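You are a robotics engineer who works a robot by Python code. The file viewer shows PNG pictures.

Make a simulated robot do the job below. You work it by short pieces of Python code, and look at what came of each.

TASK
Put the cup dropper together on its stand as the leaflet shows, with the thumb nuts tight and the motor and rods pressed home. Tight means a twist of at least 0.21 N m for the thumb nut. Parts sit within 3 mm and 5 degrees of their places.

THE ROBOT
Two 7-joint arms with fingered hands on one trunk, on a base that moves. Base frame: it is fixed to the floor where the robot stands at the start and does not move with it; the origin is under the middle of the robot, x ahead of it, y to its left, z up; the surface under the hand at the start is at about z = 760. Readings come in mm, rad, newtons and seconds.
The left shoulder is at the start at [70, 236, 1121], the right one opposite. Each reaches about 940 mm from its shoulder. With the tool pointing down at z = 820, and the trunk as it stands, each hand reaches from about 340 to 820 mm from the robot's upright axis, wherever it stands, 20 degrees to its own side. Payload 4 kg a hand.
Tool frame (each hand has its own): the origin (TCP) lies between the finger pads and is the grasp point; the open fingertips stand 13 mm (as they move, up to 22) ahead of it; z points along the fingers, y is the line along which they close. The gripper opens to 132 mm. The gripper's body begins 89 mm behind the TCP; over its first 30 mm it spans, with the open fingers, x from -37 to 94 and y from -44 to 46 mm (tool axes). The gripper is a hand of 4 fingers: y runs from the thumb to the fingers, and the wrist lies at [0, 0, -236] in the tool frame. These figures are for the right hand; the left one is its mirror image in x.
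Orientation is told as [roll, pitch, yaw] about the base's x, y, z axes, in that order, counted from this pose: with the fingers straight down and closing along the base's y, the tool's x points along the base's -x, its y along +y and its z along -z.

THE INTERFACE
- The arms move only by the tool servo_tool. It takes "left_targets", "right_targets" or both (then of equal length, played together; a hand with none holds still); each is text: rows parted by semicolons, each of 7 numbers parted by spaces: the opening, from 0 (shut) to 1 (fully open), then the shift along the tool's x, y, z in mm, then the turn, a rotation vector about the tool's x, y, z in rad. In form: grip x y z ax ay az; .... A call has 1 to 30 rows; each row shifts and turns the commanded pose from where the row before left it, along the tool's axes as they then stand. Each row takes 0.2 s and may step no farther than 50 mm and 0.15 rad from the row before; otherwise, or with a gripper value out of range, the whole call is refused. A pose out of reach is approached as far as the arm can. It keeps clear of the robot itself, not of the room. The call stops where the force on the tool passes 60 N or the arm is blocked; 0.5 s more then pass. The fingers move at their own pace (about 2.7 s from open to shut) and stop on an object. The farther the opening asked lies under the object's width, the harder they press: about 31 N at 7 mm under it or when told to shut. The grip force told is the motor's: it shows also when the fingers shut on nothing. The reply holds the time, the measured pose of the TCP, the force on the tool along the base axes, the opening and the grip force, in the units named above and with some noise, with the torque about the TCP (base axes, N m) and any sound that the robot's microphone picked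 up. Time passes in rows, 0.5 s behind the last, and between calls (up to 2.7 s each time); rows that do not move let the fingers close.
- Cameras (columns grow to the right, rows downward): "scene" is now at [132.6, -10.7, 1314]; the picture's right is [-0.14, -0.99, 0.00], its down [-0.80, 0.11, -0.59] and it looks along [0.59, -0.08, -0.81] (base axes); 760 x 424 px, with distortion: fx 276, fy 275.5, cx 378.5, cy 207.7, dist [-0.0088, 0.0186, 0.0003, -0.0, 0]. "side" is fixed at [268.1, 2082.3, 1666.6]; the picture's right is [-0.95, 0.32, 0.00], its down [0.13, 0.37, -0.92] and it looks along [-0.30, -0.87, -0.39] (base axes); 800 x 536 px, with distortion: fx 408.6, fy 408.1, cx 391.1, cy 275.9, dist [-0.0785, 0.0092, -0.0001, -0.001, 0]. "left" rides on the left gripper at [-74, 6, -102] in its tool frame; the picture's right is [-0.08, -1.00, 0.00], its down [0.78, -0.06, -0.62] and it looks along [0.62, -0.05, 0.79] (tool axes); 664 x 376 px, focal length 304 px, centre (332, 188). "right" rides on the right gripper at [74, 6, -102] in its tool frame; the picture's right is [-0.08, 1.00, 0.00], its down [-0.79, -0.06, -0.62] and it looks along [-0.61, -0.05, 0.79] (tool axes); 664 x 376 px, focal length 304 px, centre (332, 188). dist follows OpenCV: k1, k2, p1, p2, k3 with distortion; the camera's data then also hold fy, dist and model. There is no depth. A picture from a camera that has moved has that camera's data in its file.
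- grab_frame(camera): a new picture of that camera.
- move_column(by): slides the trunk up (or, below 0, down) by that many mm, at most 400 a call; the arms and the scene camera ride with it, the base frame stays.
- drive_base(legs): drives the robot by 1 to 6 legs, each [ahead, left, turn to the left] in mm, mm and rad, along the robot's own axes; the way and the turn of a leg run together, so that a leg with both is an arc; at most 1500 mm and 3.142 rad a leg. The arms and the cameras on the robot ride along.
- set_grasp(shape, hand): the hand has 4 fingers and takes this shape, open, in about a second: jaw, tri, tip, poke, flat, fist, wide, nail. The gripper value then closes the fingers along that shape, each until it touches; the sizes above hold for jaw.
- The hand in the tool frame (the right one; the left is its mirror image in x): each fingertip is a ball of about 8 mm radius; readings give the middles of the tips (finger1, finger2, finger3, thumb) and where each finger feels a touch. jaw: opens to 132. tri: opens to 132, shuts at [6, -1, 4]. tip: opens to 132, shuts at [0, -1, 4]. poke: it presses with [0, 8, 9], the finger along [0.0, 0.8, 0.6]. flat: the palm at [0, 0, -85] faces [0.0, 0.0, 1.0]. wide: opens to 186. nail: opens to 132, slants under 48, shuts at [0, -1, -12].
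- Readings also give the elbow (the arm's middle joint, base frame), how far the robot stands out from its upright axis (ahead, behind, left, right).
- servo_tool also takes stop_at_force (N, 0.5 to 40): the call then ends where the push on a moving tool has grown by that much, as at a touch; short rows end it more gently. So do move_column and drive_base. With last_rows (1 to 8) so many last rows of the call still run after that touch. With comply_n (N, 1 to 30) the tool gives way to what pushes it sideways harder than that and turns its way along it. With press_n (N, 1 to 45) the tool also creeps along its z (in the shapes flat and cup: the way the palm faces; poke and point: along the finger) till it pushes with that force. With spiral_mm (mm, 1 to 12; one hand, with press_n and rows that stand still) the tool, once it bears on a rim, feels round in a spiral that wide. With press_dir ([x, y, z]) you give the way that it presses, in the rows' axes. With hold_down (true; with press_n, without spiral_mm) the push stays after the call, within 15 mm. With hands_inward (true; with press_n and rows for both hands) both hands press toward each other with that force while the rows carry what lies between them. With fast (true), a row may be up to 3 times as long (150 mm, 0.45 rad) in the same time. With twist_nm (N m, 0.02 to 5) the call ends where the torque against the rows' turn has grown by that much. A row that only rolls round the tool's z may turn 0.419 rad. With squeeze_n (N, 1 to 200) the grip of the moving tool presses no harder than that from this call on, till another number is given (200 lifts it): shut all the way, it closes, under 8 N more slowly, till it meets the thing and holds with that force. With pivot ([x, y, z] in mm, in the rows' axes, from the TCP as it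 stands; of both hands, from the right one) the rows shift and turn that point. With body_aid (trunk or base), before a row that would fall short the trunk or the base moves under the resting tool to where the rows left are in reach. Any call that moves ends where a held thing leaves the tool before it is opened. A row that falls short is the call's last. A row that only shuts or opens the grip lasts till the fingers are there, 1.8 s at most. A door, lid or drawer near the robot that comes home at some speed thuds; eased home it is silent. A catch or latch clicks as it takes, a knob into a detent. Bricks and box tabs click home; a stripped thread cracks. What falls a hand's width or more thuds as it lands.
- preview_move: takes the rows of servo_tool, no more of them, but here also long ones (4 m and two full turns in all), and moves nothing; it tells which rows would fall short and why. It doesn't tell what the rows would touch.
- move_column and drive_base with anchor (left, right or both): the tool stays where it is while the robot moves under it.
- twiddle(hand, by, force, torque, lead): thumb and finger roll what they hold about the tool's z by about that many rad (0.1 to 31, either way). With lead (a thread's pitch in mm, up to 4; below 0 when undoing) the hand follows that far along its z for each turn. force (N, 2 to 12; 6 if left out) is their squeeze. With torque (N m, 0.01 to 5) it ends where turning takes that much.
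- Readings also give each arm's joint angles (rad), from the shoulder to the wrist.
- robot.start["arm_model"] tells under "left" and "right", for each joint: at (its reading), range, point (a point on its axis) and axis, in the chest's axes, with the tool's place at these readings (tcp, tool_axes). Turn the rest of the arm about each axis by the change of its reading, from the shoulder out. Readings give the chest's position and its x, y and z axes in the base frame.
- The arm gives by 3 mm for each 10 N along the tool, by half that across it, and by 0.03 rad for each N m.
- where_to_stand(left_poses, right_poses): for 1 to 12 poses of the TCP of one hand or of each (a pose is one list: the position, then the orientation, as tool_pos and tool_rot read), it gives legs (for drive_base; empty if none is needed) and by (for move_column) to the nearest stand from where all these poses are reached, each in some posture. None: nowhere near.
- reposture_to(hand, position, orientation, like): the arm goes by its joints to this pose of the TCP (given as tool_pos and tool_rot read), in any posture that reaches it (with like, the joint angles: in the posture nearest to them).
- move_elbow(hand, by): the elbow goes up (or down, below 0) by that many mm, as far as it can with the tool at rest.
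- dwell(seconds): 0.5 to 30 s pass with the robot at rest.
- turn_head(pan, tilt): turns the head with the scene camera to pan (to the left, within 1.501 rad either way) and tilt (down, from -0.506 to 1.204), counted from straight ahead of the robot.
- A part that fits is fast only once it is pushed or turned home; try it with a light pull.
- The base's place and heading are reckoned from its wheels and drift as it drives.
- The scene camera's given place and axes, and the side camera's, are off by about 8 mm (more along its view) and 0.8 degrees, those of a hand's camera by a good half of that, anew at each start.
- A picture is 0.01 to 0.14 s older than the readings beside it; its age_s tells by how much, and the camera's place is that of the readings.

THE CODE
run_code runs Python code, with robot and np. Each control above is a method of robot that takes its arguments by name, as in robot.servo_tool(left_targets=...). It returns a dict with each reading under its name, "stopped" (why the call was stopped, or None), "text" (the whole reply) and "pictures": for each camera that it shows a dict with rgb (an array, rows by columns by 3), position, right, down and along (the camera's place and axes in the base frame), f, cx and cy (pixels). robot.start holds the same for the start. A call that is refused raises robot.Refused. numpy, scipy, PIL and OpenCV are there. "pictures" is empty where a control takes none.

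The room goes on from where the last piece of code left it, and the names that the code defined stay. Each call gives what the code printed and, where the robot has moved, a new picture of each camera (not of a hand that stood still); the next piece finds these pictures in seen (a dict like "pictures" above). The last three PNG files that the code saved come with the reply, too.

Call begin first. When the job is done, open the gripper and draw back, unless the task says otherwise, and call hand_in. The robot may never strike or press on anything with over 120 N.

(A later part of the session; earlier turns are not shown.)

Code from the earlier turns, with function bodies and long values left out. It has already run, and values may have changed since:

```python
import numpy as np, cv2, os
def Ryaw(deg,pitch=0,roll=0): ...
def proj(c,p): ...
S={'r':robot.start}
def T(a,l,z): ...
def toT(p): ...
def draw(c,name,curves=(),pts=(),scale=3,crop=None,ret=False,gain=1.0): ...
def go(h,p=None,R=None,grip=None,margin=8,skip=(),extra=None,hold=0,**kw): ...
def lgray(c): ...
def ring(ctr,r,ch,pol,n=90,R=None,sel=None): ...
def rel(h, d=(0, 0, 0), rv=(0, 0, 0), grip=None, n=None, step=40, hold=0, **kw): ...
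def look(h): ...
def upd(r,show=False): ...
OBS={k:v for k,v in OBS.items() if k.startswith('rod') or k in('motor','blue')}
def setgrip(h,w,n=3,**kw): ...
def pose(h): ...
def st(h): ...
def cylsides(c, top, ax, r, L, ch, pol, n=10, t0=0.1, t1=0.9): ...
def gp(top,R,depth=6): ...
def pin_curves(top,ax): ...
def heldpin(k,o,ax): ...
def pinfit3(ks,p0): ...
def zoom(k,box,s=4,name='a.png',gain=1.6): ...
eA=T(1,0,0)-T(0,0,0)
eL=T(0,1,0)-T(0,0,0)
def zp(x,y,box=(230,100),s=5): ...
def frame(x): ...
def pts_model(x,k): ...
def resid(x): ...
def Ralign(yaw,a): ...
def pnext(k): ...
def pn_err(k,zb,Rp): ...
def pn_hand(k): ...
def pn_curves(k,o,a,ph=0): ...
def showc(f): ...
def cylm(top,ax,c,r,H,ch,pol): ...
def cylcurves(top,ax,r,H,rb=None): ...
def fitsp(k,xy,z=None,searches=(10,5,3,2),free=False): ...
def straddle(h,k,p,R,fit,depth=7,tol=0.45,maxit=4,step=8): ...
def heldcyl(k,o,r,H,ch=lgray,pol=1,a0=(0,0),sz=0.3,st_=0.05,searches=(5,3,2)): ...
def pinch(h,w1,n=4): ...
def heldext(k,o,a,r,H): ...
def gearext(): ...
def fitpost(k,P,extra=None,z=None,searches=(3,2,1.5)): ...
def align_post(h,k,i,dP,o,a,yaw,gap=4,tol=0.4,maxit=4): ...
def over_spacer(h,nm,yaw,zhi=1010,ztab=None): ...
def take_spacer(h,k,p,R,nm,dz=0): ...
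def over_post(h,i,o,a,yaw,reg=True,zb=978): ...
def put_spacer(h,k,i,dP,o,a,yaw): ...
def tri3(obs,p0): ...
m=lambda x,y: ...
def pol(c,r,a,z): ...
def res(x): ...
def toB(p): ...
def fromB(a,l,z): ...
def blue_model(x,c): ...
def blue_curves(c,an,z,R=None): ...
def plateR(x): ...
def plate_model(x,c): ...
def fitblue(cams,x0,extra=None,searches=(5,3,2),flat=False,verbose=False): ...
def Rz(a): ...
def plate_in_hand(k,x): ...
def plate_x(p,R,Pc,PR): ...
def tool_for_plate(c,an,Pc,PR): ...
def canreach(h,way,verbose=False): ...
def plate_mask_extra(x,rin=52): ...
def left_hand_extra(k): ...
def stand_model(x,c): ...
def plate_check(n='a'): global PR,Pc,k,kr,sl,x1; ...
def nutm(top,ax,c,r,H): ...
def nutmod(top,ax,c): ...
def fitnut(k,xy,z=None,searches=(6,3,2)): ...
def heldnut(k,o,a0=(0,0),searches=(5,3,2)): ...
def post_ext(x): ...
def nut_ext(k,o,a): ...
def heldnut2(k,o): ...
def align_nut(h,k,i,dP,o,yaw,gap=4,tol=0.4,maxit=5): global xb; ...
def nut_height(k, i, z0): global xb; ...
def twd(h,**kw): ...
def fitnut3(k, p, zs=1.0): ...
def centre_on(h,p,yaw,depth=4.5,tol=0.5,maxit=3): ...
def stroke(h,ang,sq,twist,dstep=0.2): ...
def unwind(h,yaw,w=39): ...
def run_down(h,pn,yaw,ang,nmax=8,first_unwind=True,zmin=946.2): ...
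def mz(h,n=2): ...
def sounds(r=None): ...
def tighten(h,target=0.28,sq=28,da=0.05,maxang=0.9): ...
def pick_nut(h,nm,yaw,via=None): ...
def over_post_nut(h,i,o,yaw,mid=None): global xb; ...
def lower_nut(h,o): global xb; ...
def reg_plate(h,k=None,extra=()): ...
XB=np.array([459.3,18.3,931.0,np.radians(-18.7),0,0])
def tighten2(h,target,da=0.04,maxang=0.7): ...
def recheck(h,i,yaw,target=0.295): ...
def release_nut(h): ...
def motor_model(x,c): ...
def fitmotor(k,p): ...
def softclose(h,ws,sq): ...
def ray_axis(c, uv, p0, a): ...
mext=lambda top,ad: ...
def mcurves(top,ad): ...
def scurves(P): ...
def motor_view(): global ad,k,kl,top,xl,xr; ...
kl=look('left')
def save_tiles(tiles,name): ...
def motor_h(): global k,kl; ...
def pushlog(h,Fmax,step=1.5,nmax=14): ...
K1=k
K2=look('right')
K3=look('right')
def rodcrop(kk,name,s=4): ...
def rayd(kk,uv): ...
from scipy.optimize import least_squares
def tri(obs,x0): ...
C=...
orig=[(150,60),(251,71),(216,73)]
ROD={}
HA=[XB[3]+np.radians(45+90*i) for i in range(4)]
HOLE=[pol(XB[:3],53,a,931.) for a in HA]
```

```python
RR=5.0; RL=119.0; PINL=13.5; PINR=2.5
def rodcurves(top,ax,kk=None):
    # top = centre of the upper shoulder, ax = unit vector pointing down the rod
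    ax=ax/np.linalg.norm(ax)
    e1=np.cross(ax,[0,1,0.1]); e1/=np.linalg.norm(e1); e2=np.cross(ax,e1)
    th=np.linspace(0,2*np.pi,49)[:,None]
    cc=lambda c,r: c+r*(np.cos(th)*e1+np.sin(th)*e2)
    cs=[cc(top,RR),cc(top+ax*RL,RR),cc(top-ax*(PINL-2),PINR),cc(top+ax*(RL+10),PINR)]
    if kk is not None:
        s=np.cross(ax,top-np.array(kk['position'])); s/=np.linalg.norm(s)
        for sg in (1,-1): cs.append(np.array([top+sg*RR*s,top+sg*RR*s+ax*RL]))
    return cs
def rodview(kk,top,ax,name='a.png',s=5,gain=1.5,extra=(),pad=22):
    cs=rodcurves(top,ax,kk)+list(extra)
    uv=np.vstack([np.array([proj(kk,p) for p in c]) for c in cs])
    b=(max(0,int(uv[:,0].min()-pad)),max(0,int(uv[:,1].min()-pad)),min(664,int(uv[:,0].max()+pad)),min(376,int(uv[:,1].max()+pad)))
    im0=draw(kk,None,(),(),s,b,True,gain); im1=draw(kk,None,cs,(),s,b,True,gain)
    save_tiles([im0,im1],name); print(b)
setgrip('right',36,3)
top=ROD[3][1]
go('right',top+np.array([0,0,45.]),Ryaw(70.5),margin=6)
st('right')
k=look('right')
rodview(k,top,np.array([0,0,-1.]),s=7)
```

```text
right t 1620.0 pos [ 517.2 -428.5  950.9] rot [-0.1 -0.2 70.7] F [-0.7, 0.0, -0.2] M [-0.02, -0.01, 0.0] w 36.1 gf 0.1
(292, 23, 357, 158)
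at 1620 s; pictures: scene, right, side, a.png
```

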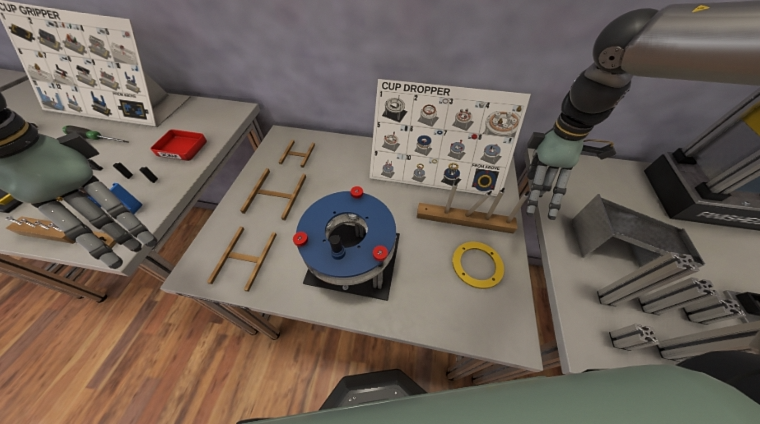

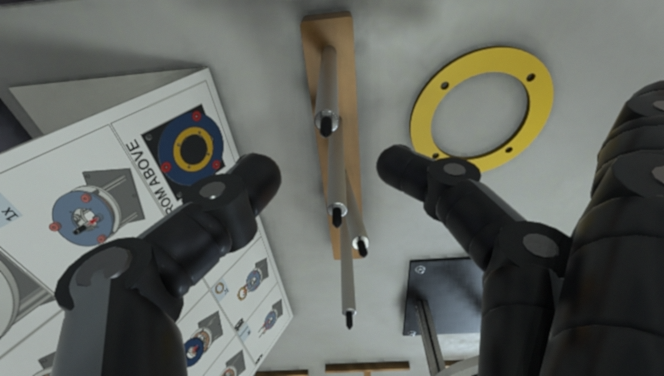

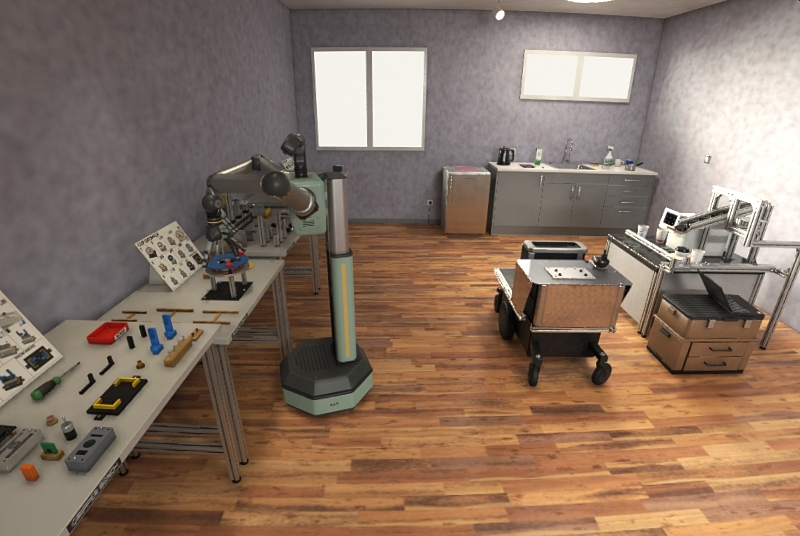

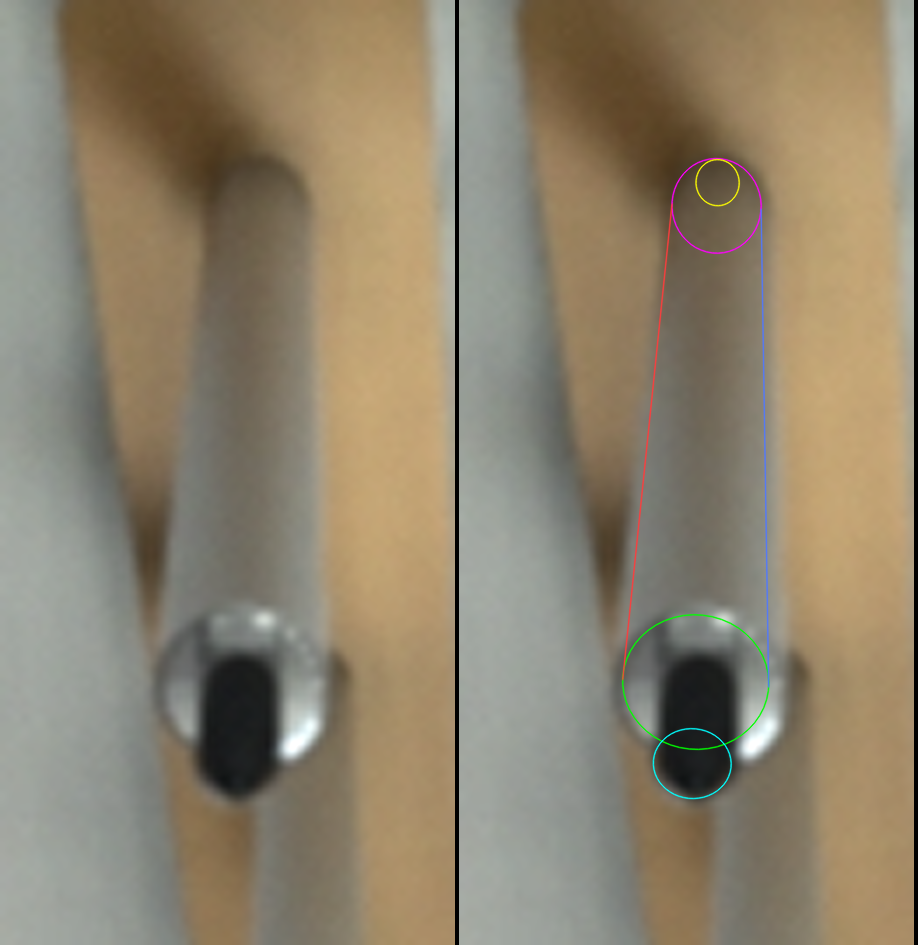

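```python
RR=6.0; PINR=2.75
def fitrodtop(kk,top,ax=np.array([0,0,-1.]),verbose=False):
    # xy of the upper shoulder at known height, from the black pin and the shoulder's rim
    def model(x):
        t=np.array([x[0],x[1],top[2]])
        out=[]
        out+=cylsides(kk,t-ax*(PINL-4),ax,PINR,PINL-4,lgray,1) if False else []
        return out
    return None
p,R=pose('right')
tgt=top+np.array([0,0,-33.5])+0.4*R[:,1]-0.3*R[:,0]
rel('right',np.array([tgt[0]-p[0],tgt[1]-p[1],-25]),n=3,stop_at_force=3)
p,R=pose('right')
rel('right',tgt-p,n=6,stop_at_force=3)
st('right')
k=look('right'); p,R=pose('right'); print('top in tool',R.T@(top-p))
rodview(k,top,np.array([0,0,-1.]),s=5,pad=40)
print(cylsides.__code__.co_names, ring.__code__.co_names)
m=cylsides(k,top,np.array([0,0,-1.]),6,119,lgray,1); print(type(m),len(m)); print(m[0] if len(m)<5 else m[:1])
```

```text
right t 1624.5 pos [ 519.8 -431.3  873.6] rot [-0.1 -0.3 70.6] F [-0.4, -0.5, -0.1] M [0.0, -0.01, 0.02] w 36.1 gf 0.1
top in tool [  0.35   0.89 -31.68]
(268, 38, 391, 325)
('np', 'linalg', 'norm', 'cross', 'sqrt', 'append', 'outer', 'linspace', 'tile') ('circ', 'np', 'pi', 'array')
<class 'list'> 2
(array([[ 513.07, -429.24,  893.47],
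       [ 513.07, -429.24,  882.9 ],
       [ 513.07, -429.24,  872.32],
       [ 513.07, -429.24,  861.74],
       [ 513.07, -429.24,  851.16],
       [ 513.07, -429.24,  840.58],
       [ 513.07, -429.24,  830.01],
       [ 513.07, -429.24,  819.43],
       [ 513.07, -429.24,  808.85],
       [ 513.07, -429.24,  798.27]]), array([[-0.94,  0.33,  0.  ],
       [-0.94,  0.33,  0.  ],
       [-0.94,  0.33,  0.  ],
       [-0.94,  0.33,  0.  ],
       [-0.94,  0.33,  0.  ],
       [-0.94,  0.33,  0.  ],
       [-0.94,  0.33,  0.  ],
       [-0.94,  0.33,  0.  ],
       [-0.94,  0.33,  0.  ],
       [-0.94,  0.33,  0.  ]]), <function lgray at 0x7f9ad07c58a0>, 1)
at 1625 s; pictures: scene, right, side, a.png
```

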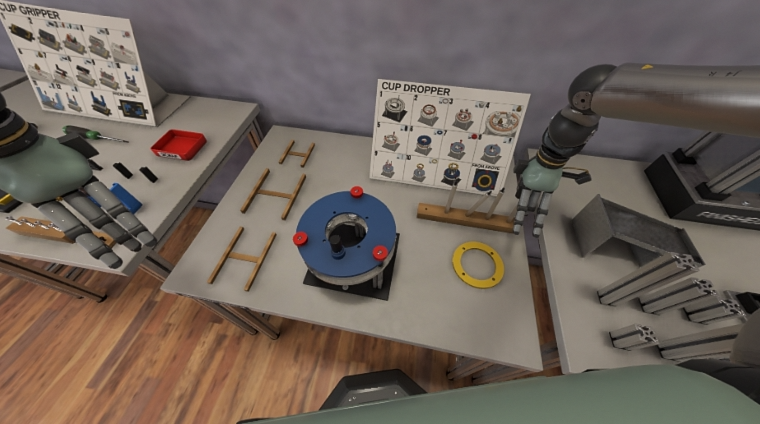

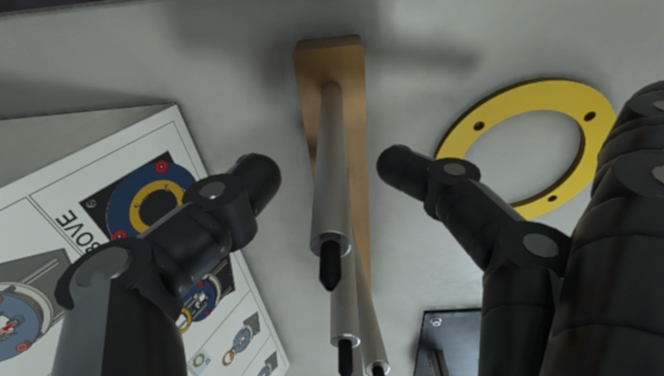

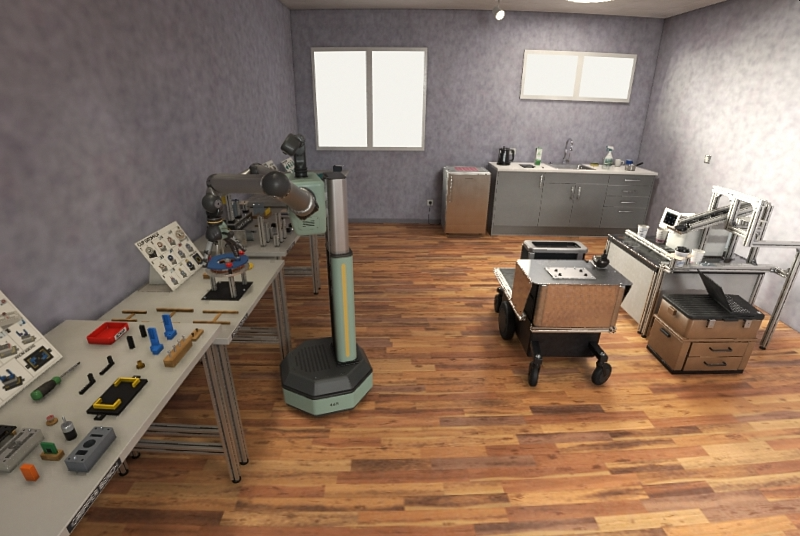

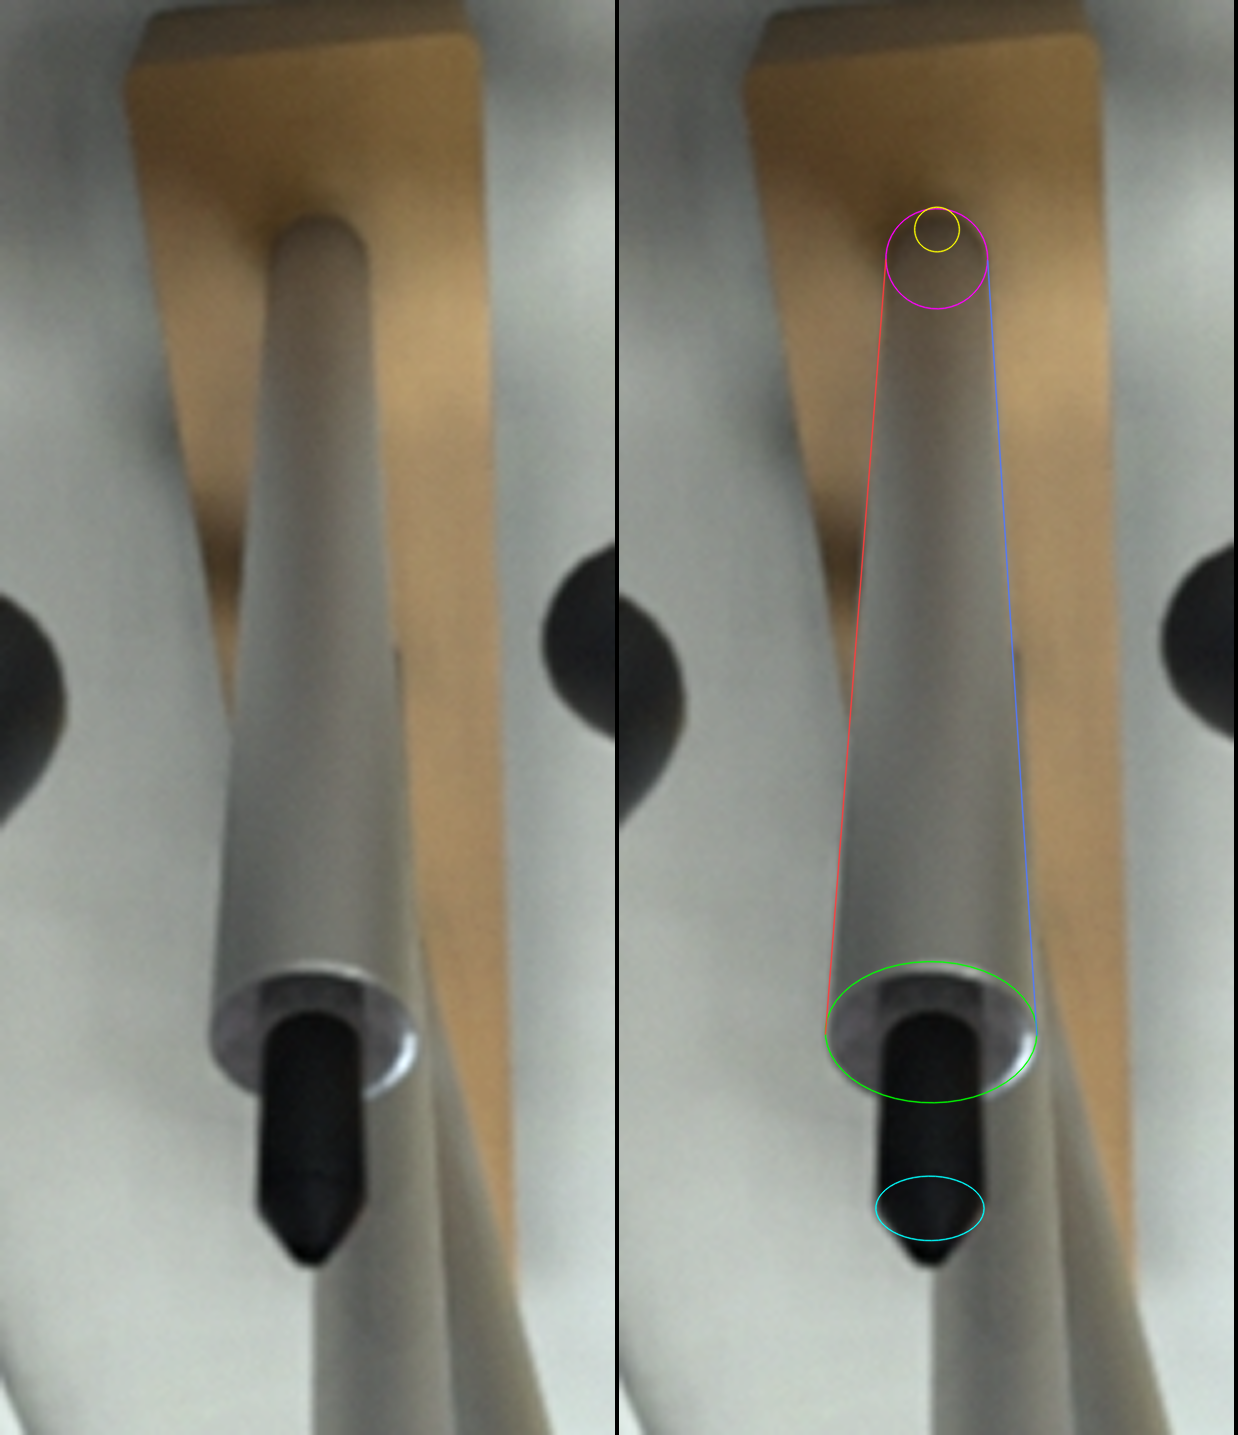

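```python
softclose('right',[22,14,9,3],8)
k0=look('right'); p0,R0=pose('right'); otop=R0.T@(top-p0)
r=rel('right',np.array([0,0,8.]),n=4,stop_at_force=5)
st('right')
r=rel('right',np.array([0,0,32.]),n=6,stop_at_force=5,hold=1)
st('right')
k=look('right'); p,R=pose('right')
rodview(k,p+R@otop,R@(R0.T@np.array([0,0,-1.])),s=5,pad=30)
```

```text
right t 1630.0 pos [ 519.7 -431.   873.5] rot [-0.1 -0.3 70.6] F [-0.7, 0.7, 0.8] M [0.02, 0.01, 0.0] w 10.3 gf 7.8
   touch [None, [1.0, 5.7, 4.6], None, [0.1, -6.2, 3.1]]
right t 1631.6 pos [ 519.6 -430.9  880.5] rot [-0.1 -0.3 70.6] F [-1.2, -0.6, -0.6] M [0.02, 0.02, 0.02] w 10.2 gf 8.6
right t 1633.4 pos [ 518.8 -430.7  913.2] rot [-0.2 -0.3 70.6] F [0.3, 0.7, -1.3] M [0.0, -0.01, -0.04] w 10.1 gf 8.7
(277, 49, 380, 315)
at 1634 s; pictures: scene, right, side, a.png
```

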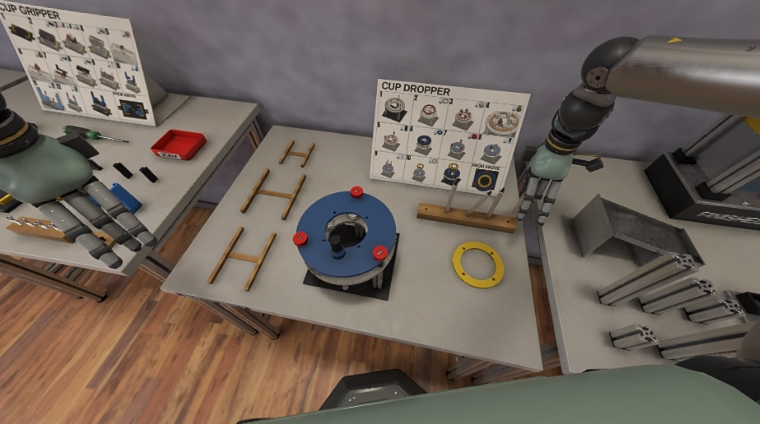

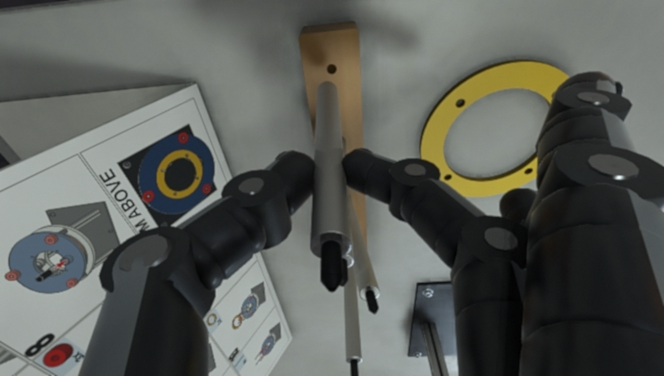

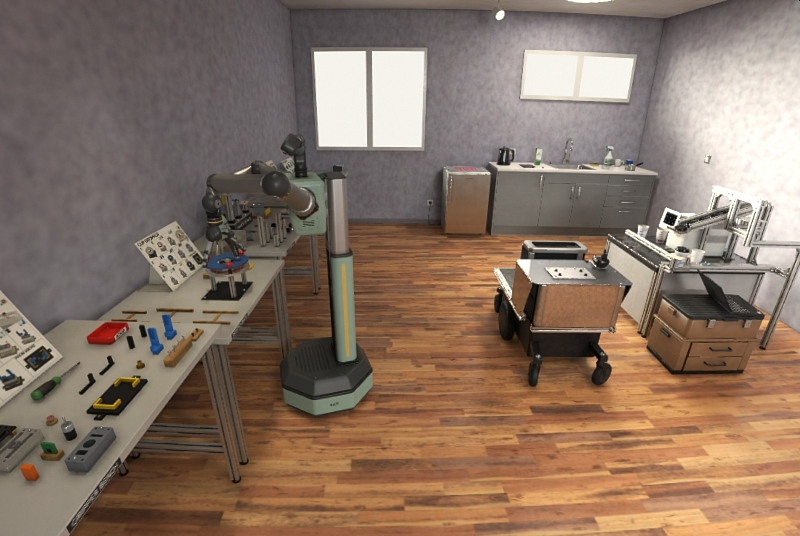

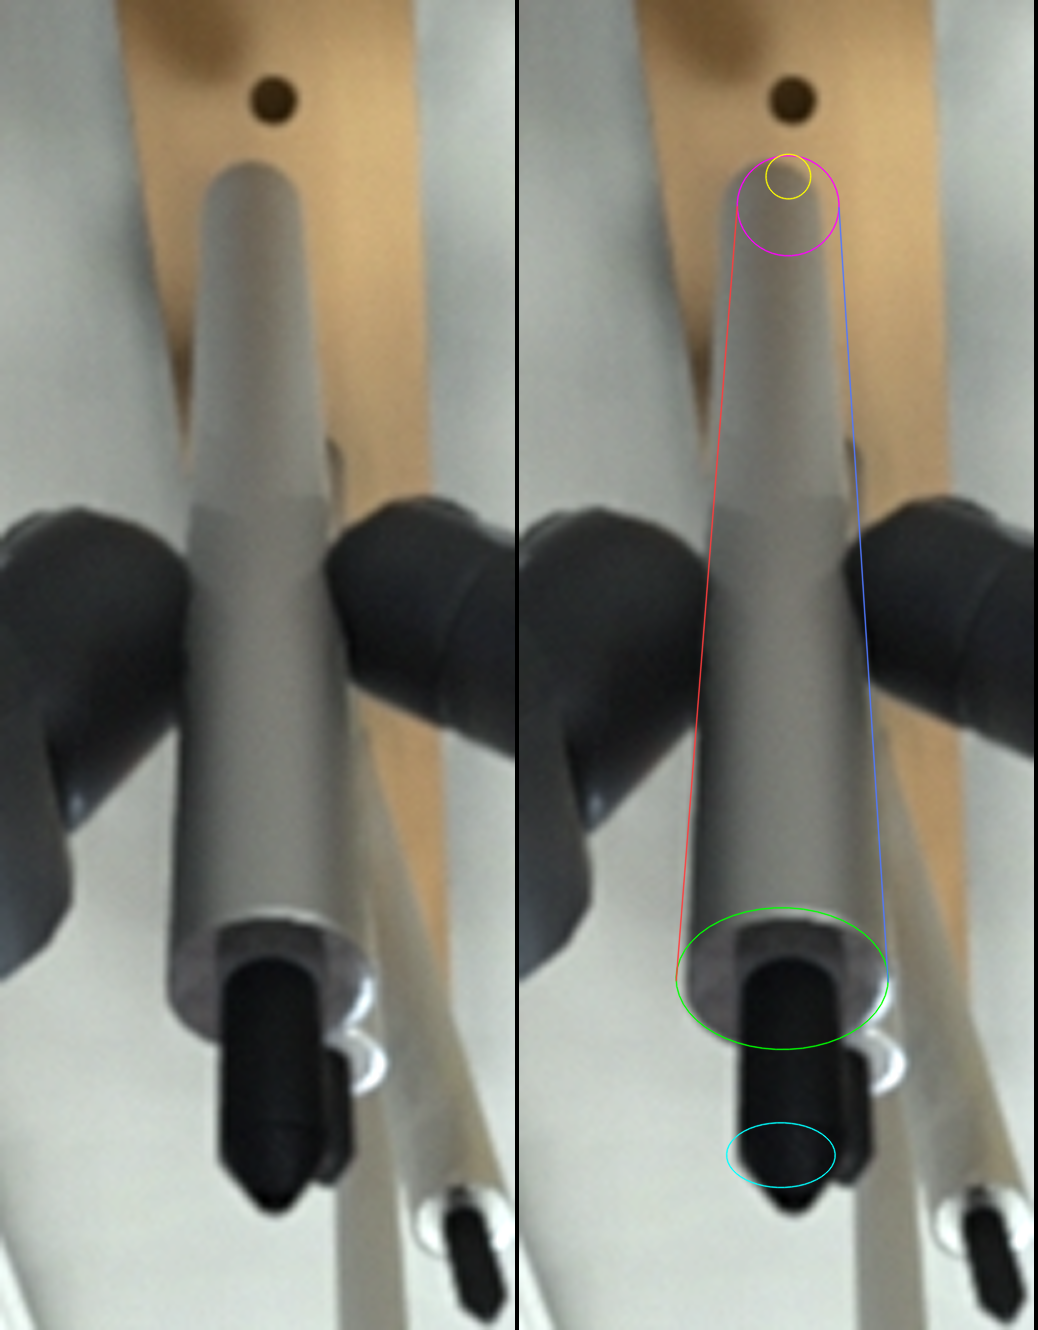

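```python
del OBS['rod3']
aT=R0.T@np.array([0,0,-1.])
rel('right',np.array([0,0,150.]),n=6)
go('right',T(500,-40,1110),Ryaw(115))
go('right',np.array([*HOLE[1][:2],1110.]),Ryaw(160))
go('right',np.array([*HOLE[1][:2],1055.]),Ryaw(160),hold=1)
st('right')
go('left',np.array([482,222,985.]),Ryaw(72))
st('left')
k=look('right'); kl=look('left'); p,R=pose('right')
rodview(k,p+R@otop,R@aT,s=4,pad=30)
rodview(kl,p+R@otop,R@aT,'b.png',s=4,pad=30)
```

```text
Traceback (most recent call last):
  File "code208", line 4, in <module>
    go('right',T(500,-40,1110),Ryaw(115))
    ~~^^^^^^^^^^^^^^^^^^^^^^^^^^^^^^^^^^^
  File "code20", line 43, in go
    if 'every row' not in t: raise Abort(t)
                             ^^^^^^^^^^^^^^
Abort: right hand would fall short: row 6, 7 (row 6: joint 3, 5 at its end (1 is at the shoulder); short by 5.0 mm and 0.017 rad; another posture of the arm reaches the last pose; with body_aid the robot looks for a place from which the rows are in reach)
at 1636 s; pictures: scene, right, side
```

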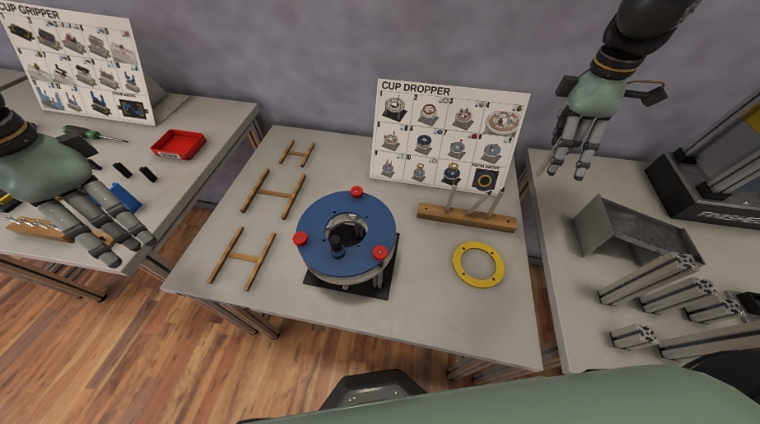

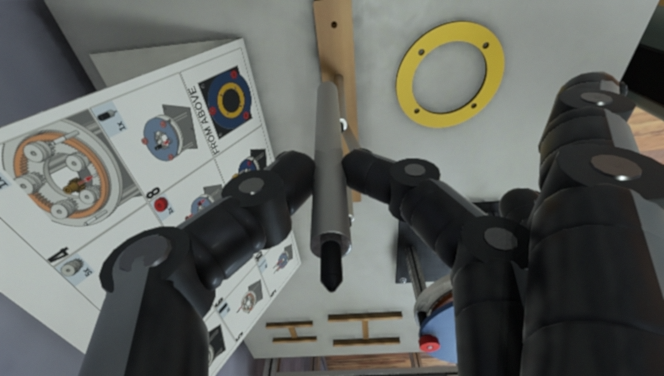

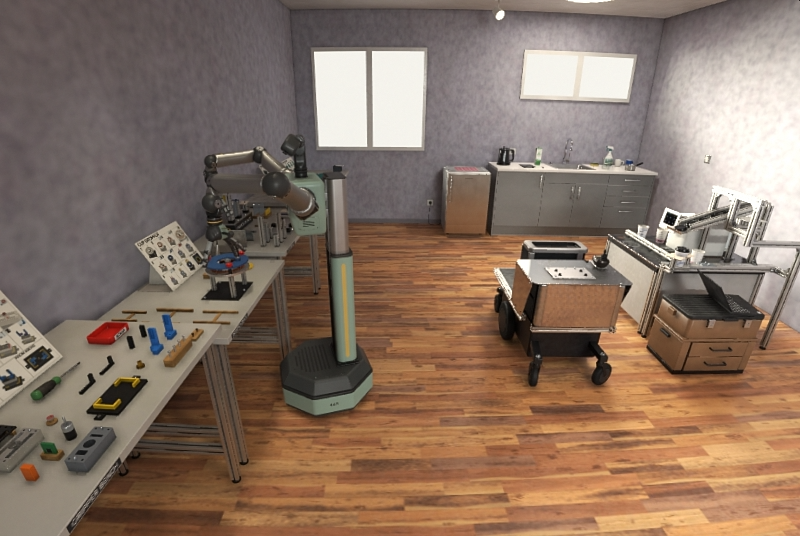

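```python
upd(robot.move_column(by=100))
st('right'); st('left'); print(S['r']['chest position'],S['r']['right_joint angles'])
print(canreach('right',[(T(500,-40,1120),Ryaw(115)),(np.array([*HOLE[1][:2],1110.]),Ryaw(160)),(np.array([*HOLE[1][:2],1010.]),Ryaw(160))]))
print(canreach('left',[(np.array([482,222,985.]),Ryaw(72))]))
```

```text
right t 1637.5 pos [ 522.  -431.8 1161.3] rot [ 0.  -0.1 70.5] F [-0.4, 0.4, -1.4] M [0.0, -0.01, 0.0] w 10.1 gf 8.0
left t 1637.5 pos [ 441.   379.7 1169.9] rot [ -0.    0.3 129.9] F [0.2, -0.2, 0.0] M [-0.01, -0.02, 0.03] w 131.9 gf 0.0
[4.0, 7.6, 1335.8] [2.395, 0.934, -2.381, 1.6, -1.456, 0.449, -0.73]
right hand would fall short: row 4, 5, 6, 7, 8, 9, 10 (row 4: joint 3 at its end (1 is at the shoulder); short by 7.0 mm and 0.017 rad; no clear posture reaches
left hand would fall short: row 5 (row 5: joint 4, 5 at its end (1 is at the shoulder); short by 13.0 mm and 0.052 rad; the last pose is in reach with the trunk
at 1637 s; pictures: scene, right, left, side
```

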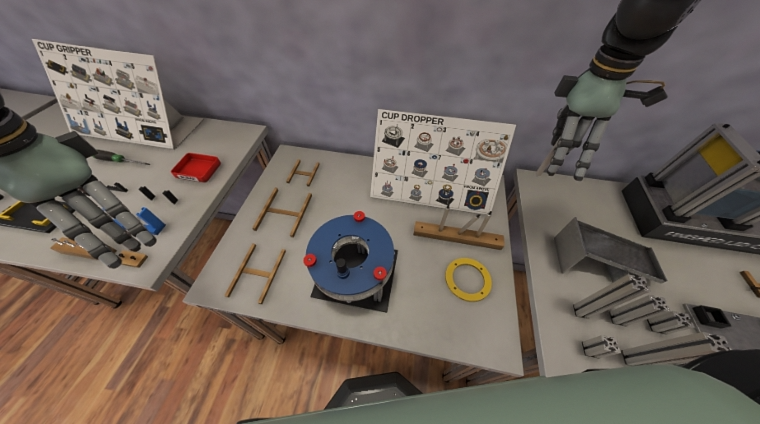

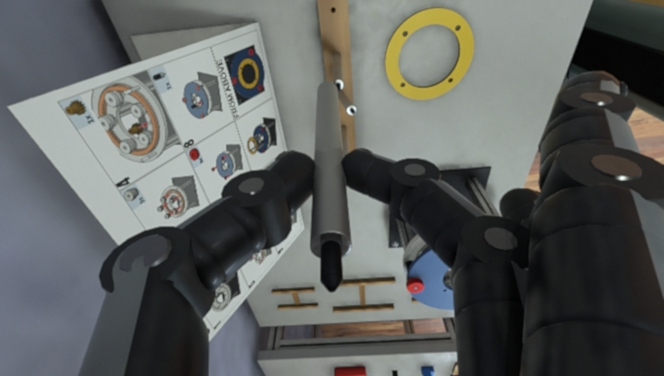

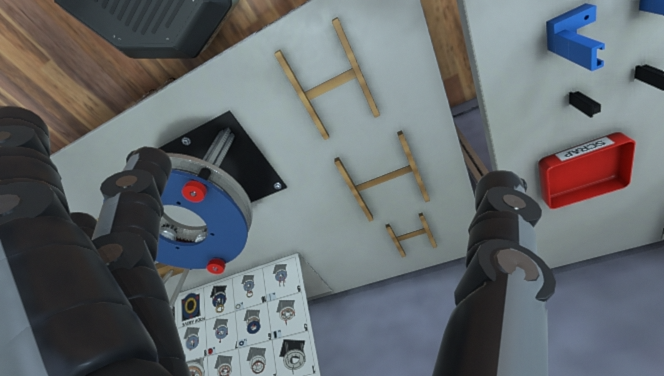

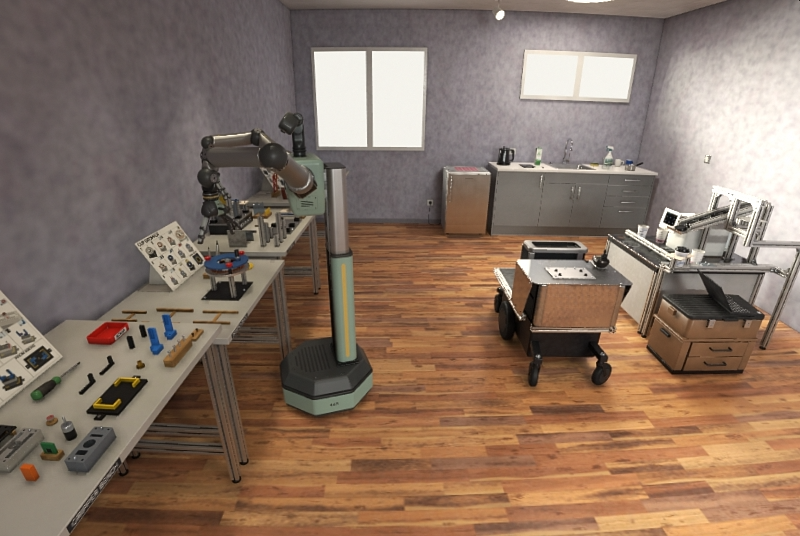

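```python
print({n:robot.start['arm_model']['right'][n] for n in robot.start['arm_model']['right']} if isinstance(robot.start['arm_model']['right'],dict) else robot.start['arm_model']['right'])
H1=HOLE[1][:2]
for y0 in (70,30,0):
  for y1 in (26,70,120,160):
    print(y0,y1,canreach('right',[(T(500,-60,1130),Ryaw(y0)),(np.array([*H1,1110.]),Ryaw(y0)),(np.array([*H1,1110.]),Ryaw(y1)),(np.array([*H1,1010.]),Ryaw(y1))])[:150])
```

```text
{'at': [2.57733, 0.43162, -2.02458, 1.76889, -1.46067, 0.87528, 1.17129], 'range': [[-1.15192, 2.96706], [-0.40143, 2.56563], [-2.56563, 2.56563], [0.03491, 2.51327], [-1.46608, 1.46608], [-2.00713, 2.00713], [-3.00197, 3.00197]], 'point': [[66.9, -162.7, 0.4], [66.9, -235.9, 0.4], [117.3, -279.5, 80.5], [252.8, -355.7, 270.1], [401.5, -116.2, 275.3], [457.2, -139.7, 225.2], [457.5, -139.6, 170.2]], 'axis': [[0.0, -1.0, -0.0004], [0.8465, 0.0002, -0.5325], [0.4836, -0.4186, 0.7687], [-0.6631, 0.398, 0.6339], [0.5866, -0.2498, 0.7704], [0.3892, 0.9211, 0.0023], [0.0047, 0.0006, -1.0]], 'slides': [False, False, False, False, False, False, False], 'tcp': [458.4, -139.5, -11.1], 'tool_axes': [[-1.0, 0.0002, -0.0047], [0.0002, 1.0, 0.0006], [0.0047, 0.0006, -1.0]]}
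70 26 right hand would fall short: row 4, 5, 6, 7, 8, 9, 10, 11, 12, 13 (row 4: joint 3 at its end (1 is at the shoulder); short by 51.0 mm and 0.017 rad; n
70 70 right hand would fall short: row 4, 5, 6, 7, 8, 9, 10 (row 4: joint 3 at its end (1 is at the shoulder); short by 51.0 mm and 0.017 rad; no clear post
70 120 right hand would fall short: row 4, 5, 6, 7, 8, 9, 10, 11, 12, 13 (row 4: joint 3 at its end (1 is at the shoulder); short by 51.0 mm and 0.017 rad; n
70 160 right hand would fall short: row 4, 5, 6, 7, 8, 9, 10, 11, 12, 13, 14, 15, 16 (row 4: joint 3 at its end (1 is at the shoulder); short by 51.0 mm and 
30 26 right hand would fall short: row 4, 5, 6, 7, 8, 9, 10 (row 4: joint 3 at its end (1 is at the shoulder); short by 50.0 mm and 0.0 rad; no clear postur
30 70 right hand would fall short: row 4, 5, 6, 7, 8, 9, 10, 11, 12 (row 4: joint 3 at its end (1 is at the shoulder); short by 50.0 mm and 0.0 rad; no clea
30 120 right hand would fall short: row 4, 5, 6, 7, 8, 9, 10, 11, 12, 13, 14, 15, 16 (row 4: joint 3 at its end (1 is at the shoulder); short by 50.0 mm and 
30 160 right hand would fall short: row 4, 5, 6, 7, 8, 9, 10, 11, 12, 13, 14, 15, 16, 17, 18, 19 (row 4: joint 3 at its end (1 is at the shoulder); short by 
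0 26 right hand would fall short: row 6, 7, 8, 9, 10, 11, 12, 13 (row 6: joint 3 at its end (1 is at the shoulder); short by 54.0 mm and 0.0 rad; no clear 
0 70 right hand would fall short: row 6, 7, 8, 9, 10, 11, 12, 13, 14, 15, 16 (row 6: joint 3 at its end (1 is at the shoulder); short by 54.0 mm and 0.0 ra
0 120 right hand would fall short: row 6, 7, 8, 9, 10, 11, 12, 13, 14, 15, 16, 17, 18, 19, 20 (row 6: joint 3 at its end (1 is at the shoulder); short by 54
0 160 right hand would fall short: row 6, 7, 8, 9, 10, 11, 12, 13, 14, 15, 16, 17, 18, 19, 20, 21, 22, 23 (row 6: joint 3 at its end (1 is at the shoulder);
at 1637 s; pictures: scene, side
```

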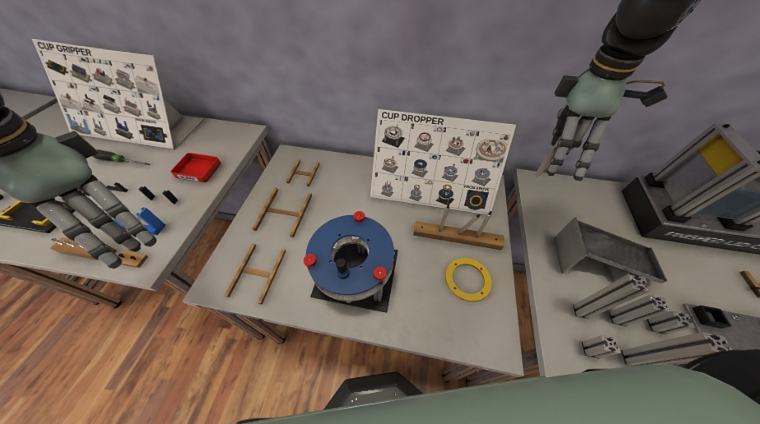

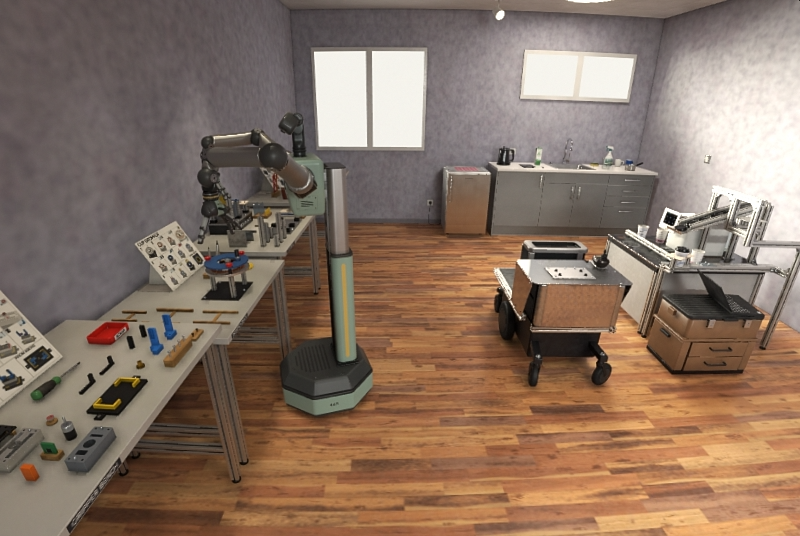

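```python
print(S['r']['right_elbow'])
upd(robot.move_elbow(hand='right',by=120))
print(S['r']['right_elbow'],S['r']['right_joint angles']); st('right')
for z in (1110,1075):
  for y1 in (26,160):
    print(z,y1,canreach('right',[(T(500,-60,z),Ryaw(70)),(np.array([*H1,z]),Ryaw(70)),(np.array([*H1,z]),Ryaw(y1)),(np.array([*H1,1010.]),Ryaw(y1))],True) )
```

```text
[241.3, -490.8, 1483.6]
  > right hand out of reach, approached as far as the arm can: row 1
[237.0, -485.0, 1501.3] [2.457, 0.894, -2.498, 1.621, -1.374, 0.496, -0.702]
right t 1638.2 pos [ 521.6 -431.  1162.4] rot [-0.1  0.  70.6] F [0.4, -0.3, 0.2] M [-0.02, 0.02, 0.01] w 10.1 gf 7.9
1110 26 right hand would fall short: row 4, 5, 6, 7, 8, 9, 10, 11, 12, 13 (row 4: joint 3 at its end (1 is at the shoulder); short by 49.0 mm and 0.0 rad; no clear post
1110 160 right hand would fall short: row 4, 5, 6, 7, 8, 9, 10, 11, 12, 13, 14, 15, 16 (row 4: joint 3 at its end (1 is at the shoulder); short by 49.0 mm and 0.0 rad; n
1075 26 right hand would fall short: row 4, 5, 6, 7, 8, 9, 10, 11, 12 (row 4: joint 3 at its end (1 is at the shoulder); short by 43.0 mm and 0.0 rad; no clear posture 
1075 160 right hand would fall short: row 4, 5, 6, 7, 8, 9, 10, 11, 12, 13, 14, 15 (row 4: joint 3 at its end (1 is at the shoulder); short by 43.0 mm and 0.0 rad; no cl
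at 1638 s; pictures: scene, side
```

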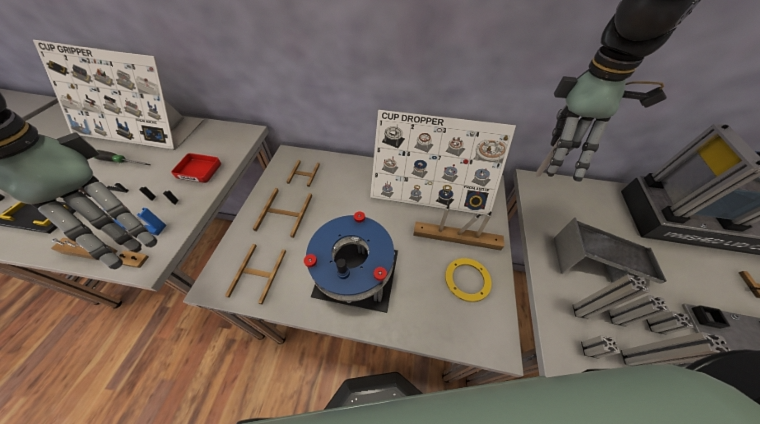

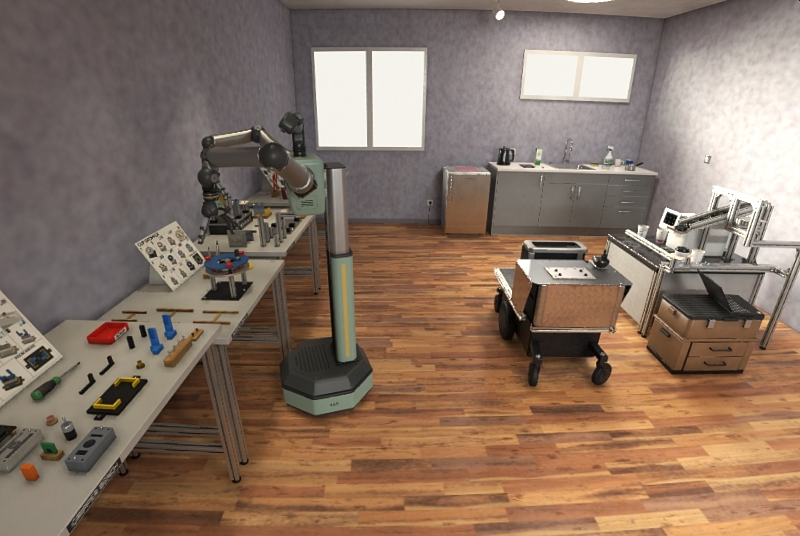

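```python
from scipy.spatial.transform import Rotation as Rot
from scipy.optimize import minimize
def rod_(a,t):
    K=np.array([[0,-a[2],a[1]],[a[2],0,-a[0]],[-a[1],a[0],0]]); return np.eye(3)+np.sin(t)*K+(1-np.cos(t))*K@K
class Arm:
    def __init__(s,h):
        m=robot.start['arm_model'][h]; s.q0=np.array(m['at']); s.rng=np.array(m['range']); s.P=np.array(m['point']); s.A=np.array(m['axis']); s.A=s.A/np.linalg.norm(s.A,axis=1)[:,None]
        s.t=np.array(m['tcp']); s.R=np.array(m['tool_axes']).T
    def fk(s,q):
        R=np.eye(3); t=np.zeros(3); J=[]; el=None
        for i in range(7):
            J.append((R@s.P[i]+t,R@s.A[i]))
            Ri=rod_(s.A[i],q[i]-s.q0[i]); t=t+R@(s.P[i]-Ri@s.P[i]); R=R@Ri
        return R@s.t+t,R@s.R,J
    def best(s,p,R,q0):
        def con(q):
            pp,RR_,_=s.fk(q); return np.r_[(pp-p)/300,Rot.from_matrix(RR_@R.T).as_rotvec()]
        x0=np.r_[q0,0]
        r=minimize(lambda x:-x[7],x0,jac=lambda x:np.r_[np.zeros(7),-1],method='SLSQP',constraints=[{'type':'eq','fun':lambda x:con(x[:7])},{'type':'ineq','fun':lambda x:np.r_[x[:7]-s.rng[:,0]-x[7],s.rng[:,1]-x[:7]-x[7]]}],options={'maxiter':60})
        ok=np.abs(con(r.x[:7])).max()<2e-3
        return (r.x[7] if ok else -9),r.x[:7]
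AR=Arm('right'); AL=Arm('left')
q=np.array(S['r']['right_joint angles']); pp,RR_,J=AR.fk(q); print(pp+np.array(S['r']['chest position']),S['r']['right_tool_pos'])
qs=np.array([2.468,-0.037,-2.21,2.0,-0.616,0.581,0.])
for rz in (-330,-260,-200,-130,-60,0):
    row=[]
    for (x,y) in ((520,-430),(570,-260),(460,-200),(550,-150),(436,66),(412,-5),(483,-29),(507,42)):
        m,qq=AR.best(np.array([x,y,rz]),Ryaw(90),qs); row.append(round(m,2))
    print(rz,row)
```

```text
[ 521.11 -426.52 1166.45] [525.2, -424.9, 1162.4]
-330 [np.float64(0.25), np.float64(0.34), np.float64(0.36), np.float64(0.38), np.float64(0.37), np.float64(0.48), np.float64(0.44), np.float64(0.39)]
-260 [np.float64(0.17), np.float64(0.3), np.float64(0.34), np.float64(0.36), np.float64(0.38), np.float64(0.5), np.float64(0.45), np.float64(0.39)]
-200 [np.float64(0.11), np.float64(0.26), np.float64(0.33), np.float64(0.34), np.float64(0.4), np.float64(0.5), np.float64(0.45), np.float64(0.39)]
-130 [np.float64(0.04), np.float64(0.2), np.float64(0.3), np.float64(0.3), np.float64(0.4), np.float64(0.5), np.float64(0.44), np.float64(0.38)]
-60 [np.float64(-0.04), np.float64(0.13), np.float64(0.26), np.float64(0.25), np.float64(0.38), np.float64(0.4), np.float64(0.41), np.float64(0.33)]
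0 [np.float64(-0.91), np.float64(0.03), np.float64(0.18), np.float64(0.17), np.float64(0.33), np.float64(0.3), np.float64(0.32), np.float64(0.26)]
at 1638 s; pictures: none, as the robot has not moved
```

```python
for rz in (-260,-200):
  for (x,y) in ((520,-430),(520,-330),(570,-260),(460,-200),(550,-150),(436,66)):
    m,qq=AR.best(np.array([x,y,rz]),Ryaw(90),qs); print(rz,x,y,round(m,2),np.round(qq,2),np.round(AR.fk(qq)[2][3][0]))
p,R=pose('right')
def pv(way):
    return canreach('right',way)[:170]
print(pv([(np.array([520,-430,1050.]),Ryaw(70))]))
print(pv([(np.array([520,-430,1050.]),Ryaw(70)),(np.array([500,-200,1060.]),Ryaw(70)),(np.array([*H1,1110.]),Ryaw(70))]))
print(pv([(np.array([570,-260,1160.]),Ryaw(70)),(np.array([560,-100,1140.]),Ryaw(70)),(np.array([*H1,1110.]),Ryaw(70))]))
print(S['r']['text'][-900:])
```

```text
-260 520 -430 0.17 [ 2.22  0.96 -2.39  1.64 -1.29  0.34 -2.23] [ 252. -509.  114.]
-260 520 -330 0.24 [ 2.19  0.82 -2.32  1.79 -1.22  0.35 -1.93] [ 285. -475.  130.]
-260 570 -260 0.3 [ 2.1   0.59 -2.27  1.62 -1.17  0.42 -1.85] [ 337. -411.  136.]
-260 460 -200 0.34 [ 2.2   0.65 -2.22  2.08 -1.12  0.32 -1.46] [ 314. -426.  156.]
-260 550 -150 0.36 [ 2.09  0.4  -2.21  1.69 -1.11  0.43 -1.57] [ 361. -350.  149.]
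-260 436 66 0.38 [ 2.06 -0.02 -1.96  1.76 -1.08  0.42 -1.02] [ 378. -201.  155.]
-200 520 -430 0.11 [ 2.38  0.91 -2.45  1.63 -1.36  0.45 -2.25] [ 242. -499.  149.]
-200 520 -330 0.2 [ 2.34  0.78 -2.37  1.78 -1.27  0.47 -1.95] [ 270. -466.  167.]
-200 570 -260 0.26 [ 2.23  0.56 -2.31  1.61 -1.21  0.54 -1.87] [ 321. -401.  173.]
-200 460 -200 0.33 [ 2.36  0.63 -2.24  2.07 -1.14  0.47 -1.47] [ 288. -421.  196.]
-200 550 -150 0.34 [ 2.23  0.39 -2.23  1.68 -1.13  0.56 -1.58] [ 341. -343.  188.]
-200 436 66 0.4 [ 2.21 -0.01 -1.95  1.76 -1.07  0.57 -1.02] [ 352. -205.  199.]
OK
right hand would fall short: row 5, 6, 7, 8, 9 (row 5: joint 3 at its end (1 is at the shoulder); short by 19.0 mm and 0.0 rad; no clear posture reaches the las
right hand would fall short: row 3, 4, 5, 6, 7, 8, 9 (row 3: joint 3, 5 at its end (1 is at the shoulder); short by 26.0 mm and 0.0 rad; no clear posture reache
8, 1.045, -2.402, 2.023, -1.464, 0.443, -0.075]
left_elbow: [188.1, 534.6, 1489.7]
right_tool_pos: [525.2, -424.9, 1162.4]
right_tool_rot: [-0.002, 0.0, 1.235]
right_wrist_force: [0.4, -0.3, 0.2]
right_moment: [-0.02, 0.02, 0.01]
right_gripper_width: 10.1
right_finger_force: 7.9
right_shape: tip
right_fingertips: [[23.0, 83.1, 3.1], [0.0, 12.4, 4.1], [-23.2, 76.5, 2.9], [-0.5, -12.5, 3.1]]
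right_touch: [-, [1.6, 5.2, 4.4], -, [-0.7, -5.8, 3.5]]
right_joint angles: [2.457, 0.894, -2.498, 1.621, -1.374, 0.496, -0.702]
right_elbow: [237.0, -485.0, 1501.3]
right hand out of reach, approached as far as the arm can: row 1
trunk travel left (down, up): [-817.0, 123.0]
robot x, y, heading: [-0.9, 6.9, 0.003]
stands out: [584.0, 288.0, 609.0, 577.0]
chest position: [2.7, 8.0, 1338.1]
chest axes: [[1.0, 0.0033, -0.003], [-0.0033, 1.0, -0.0003], [0.003, 0.0003, 1.0]]
head pan, tilt: [-0.141, 0.935]
at 1638 s; pictures: scene, side
```

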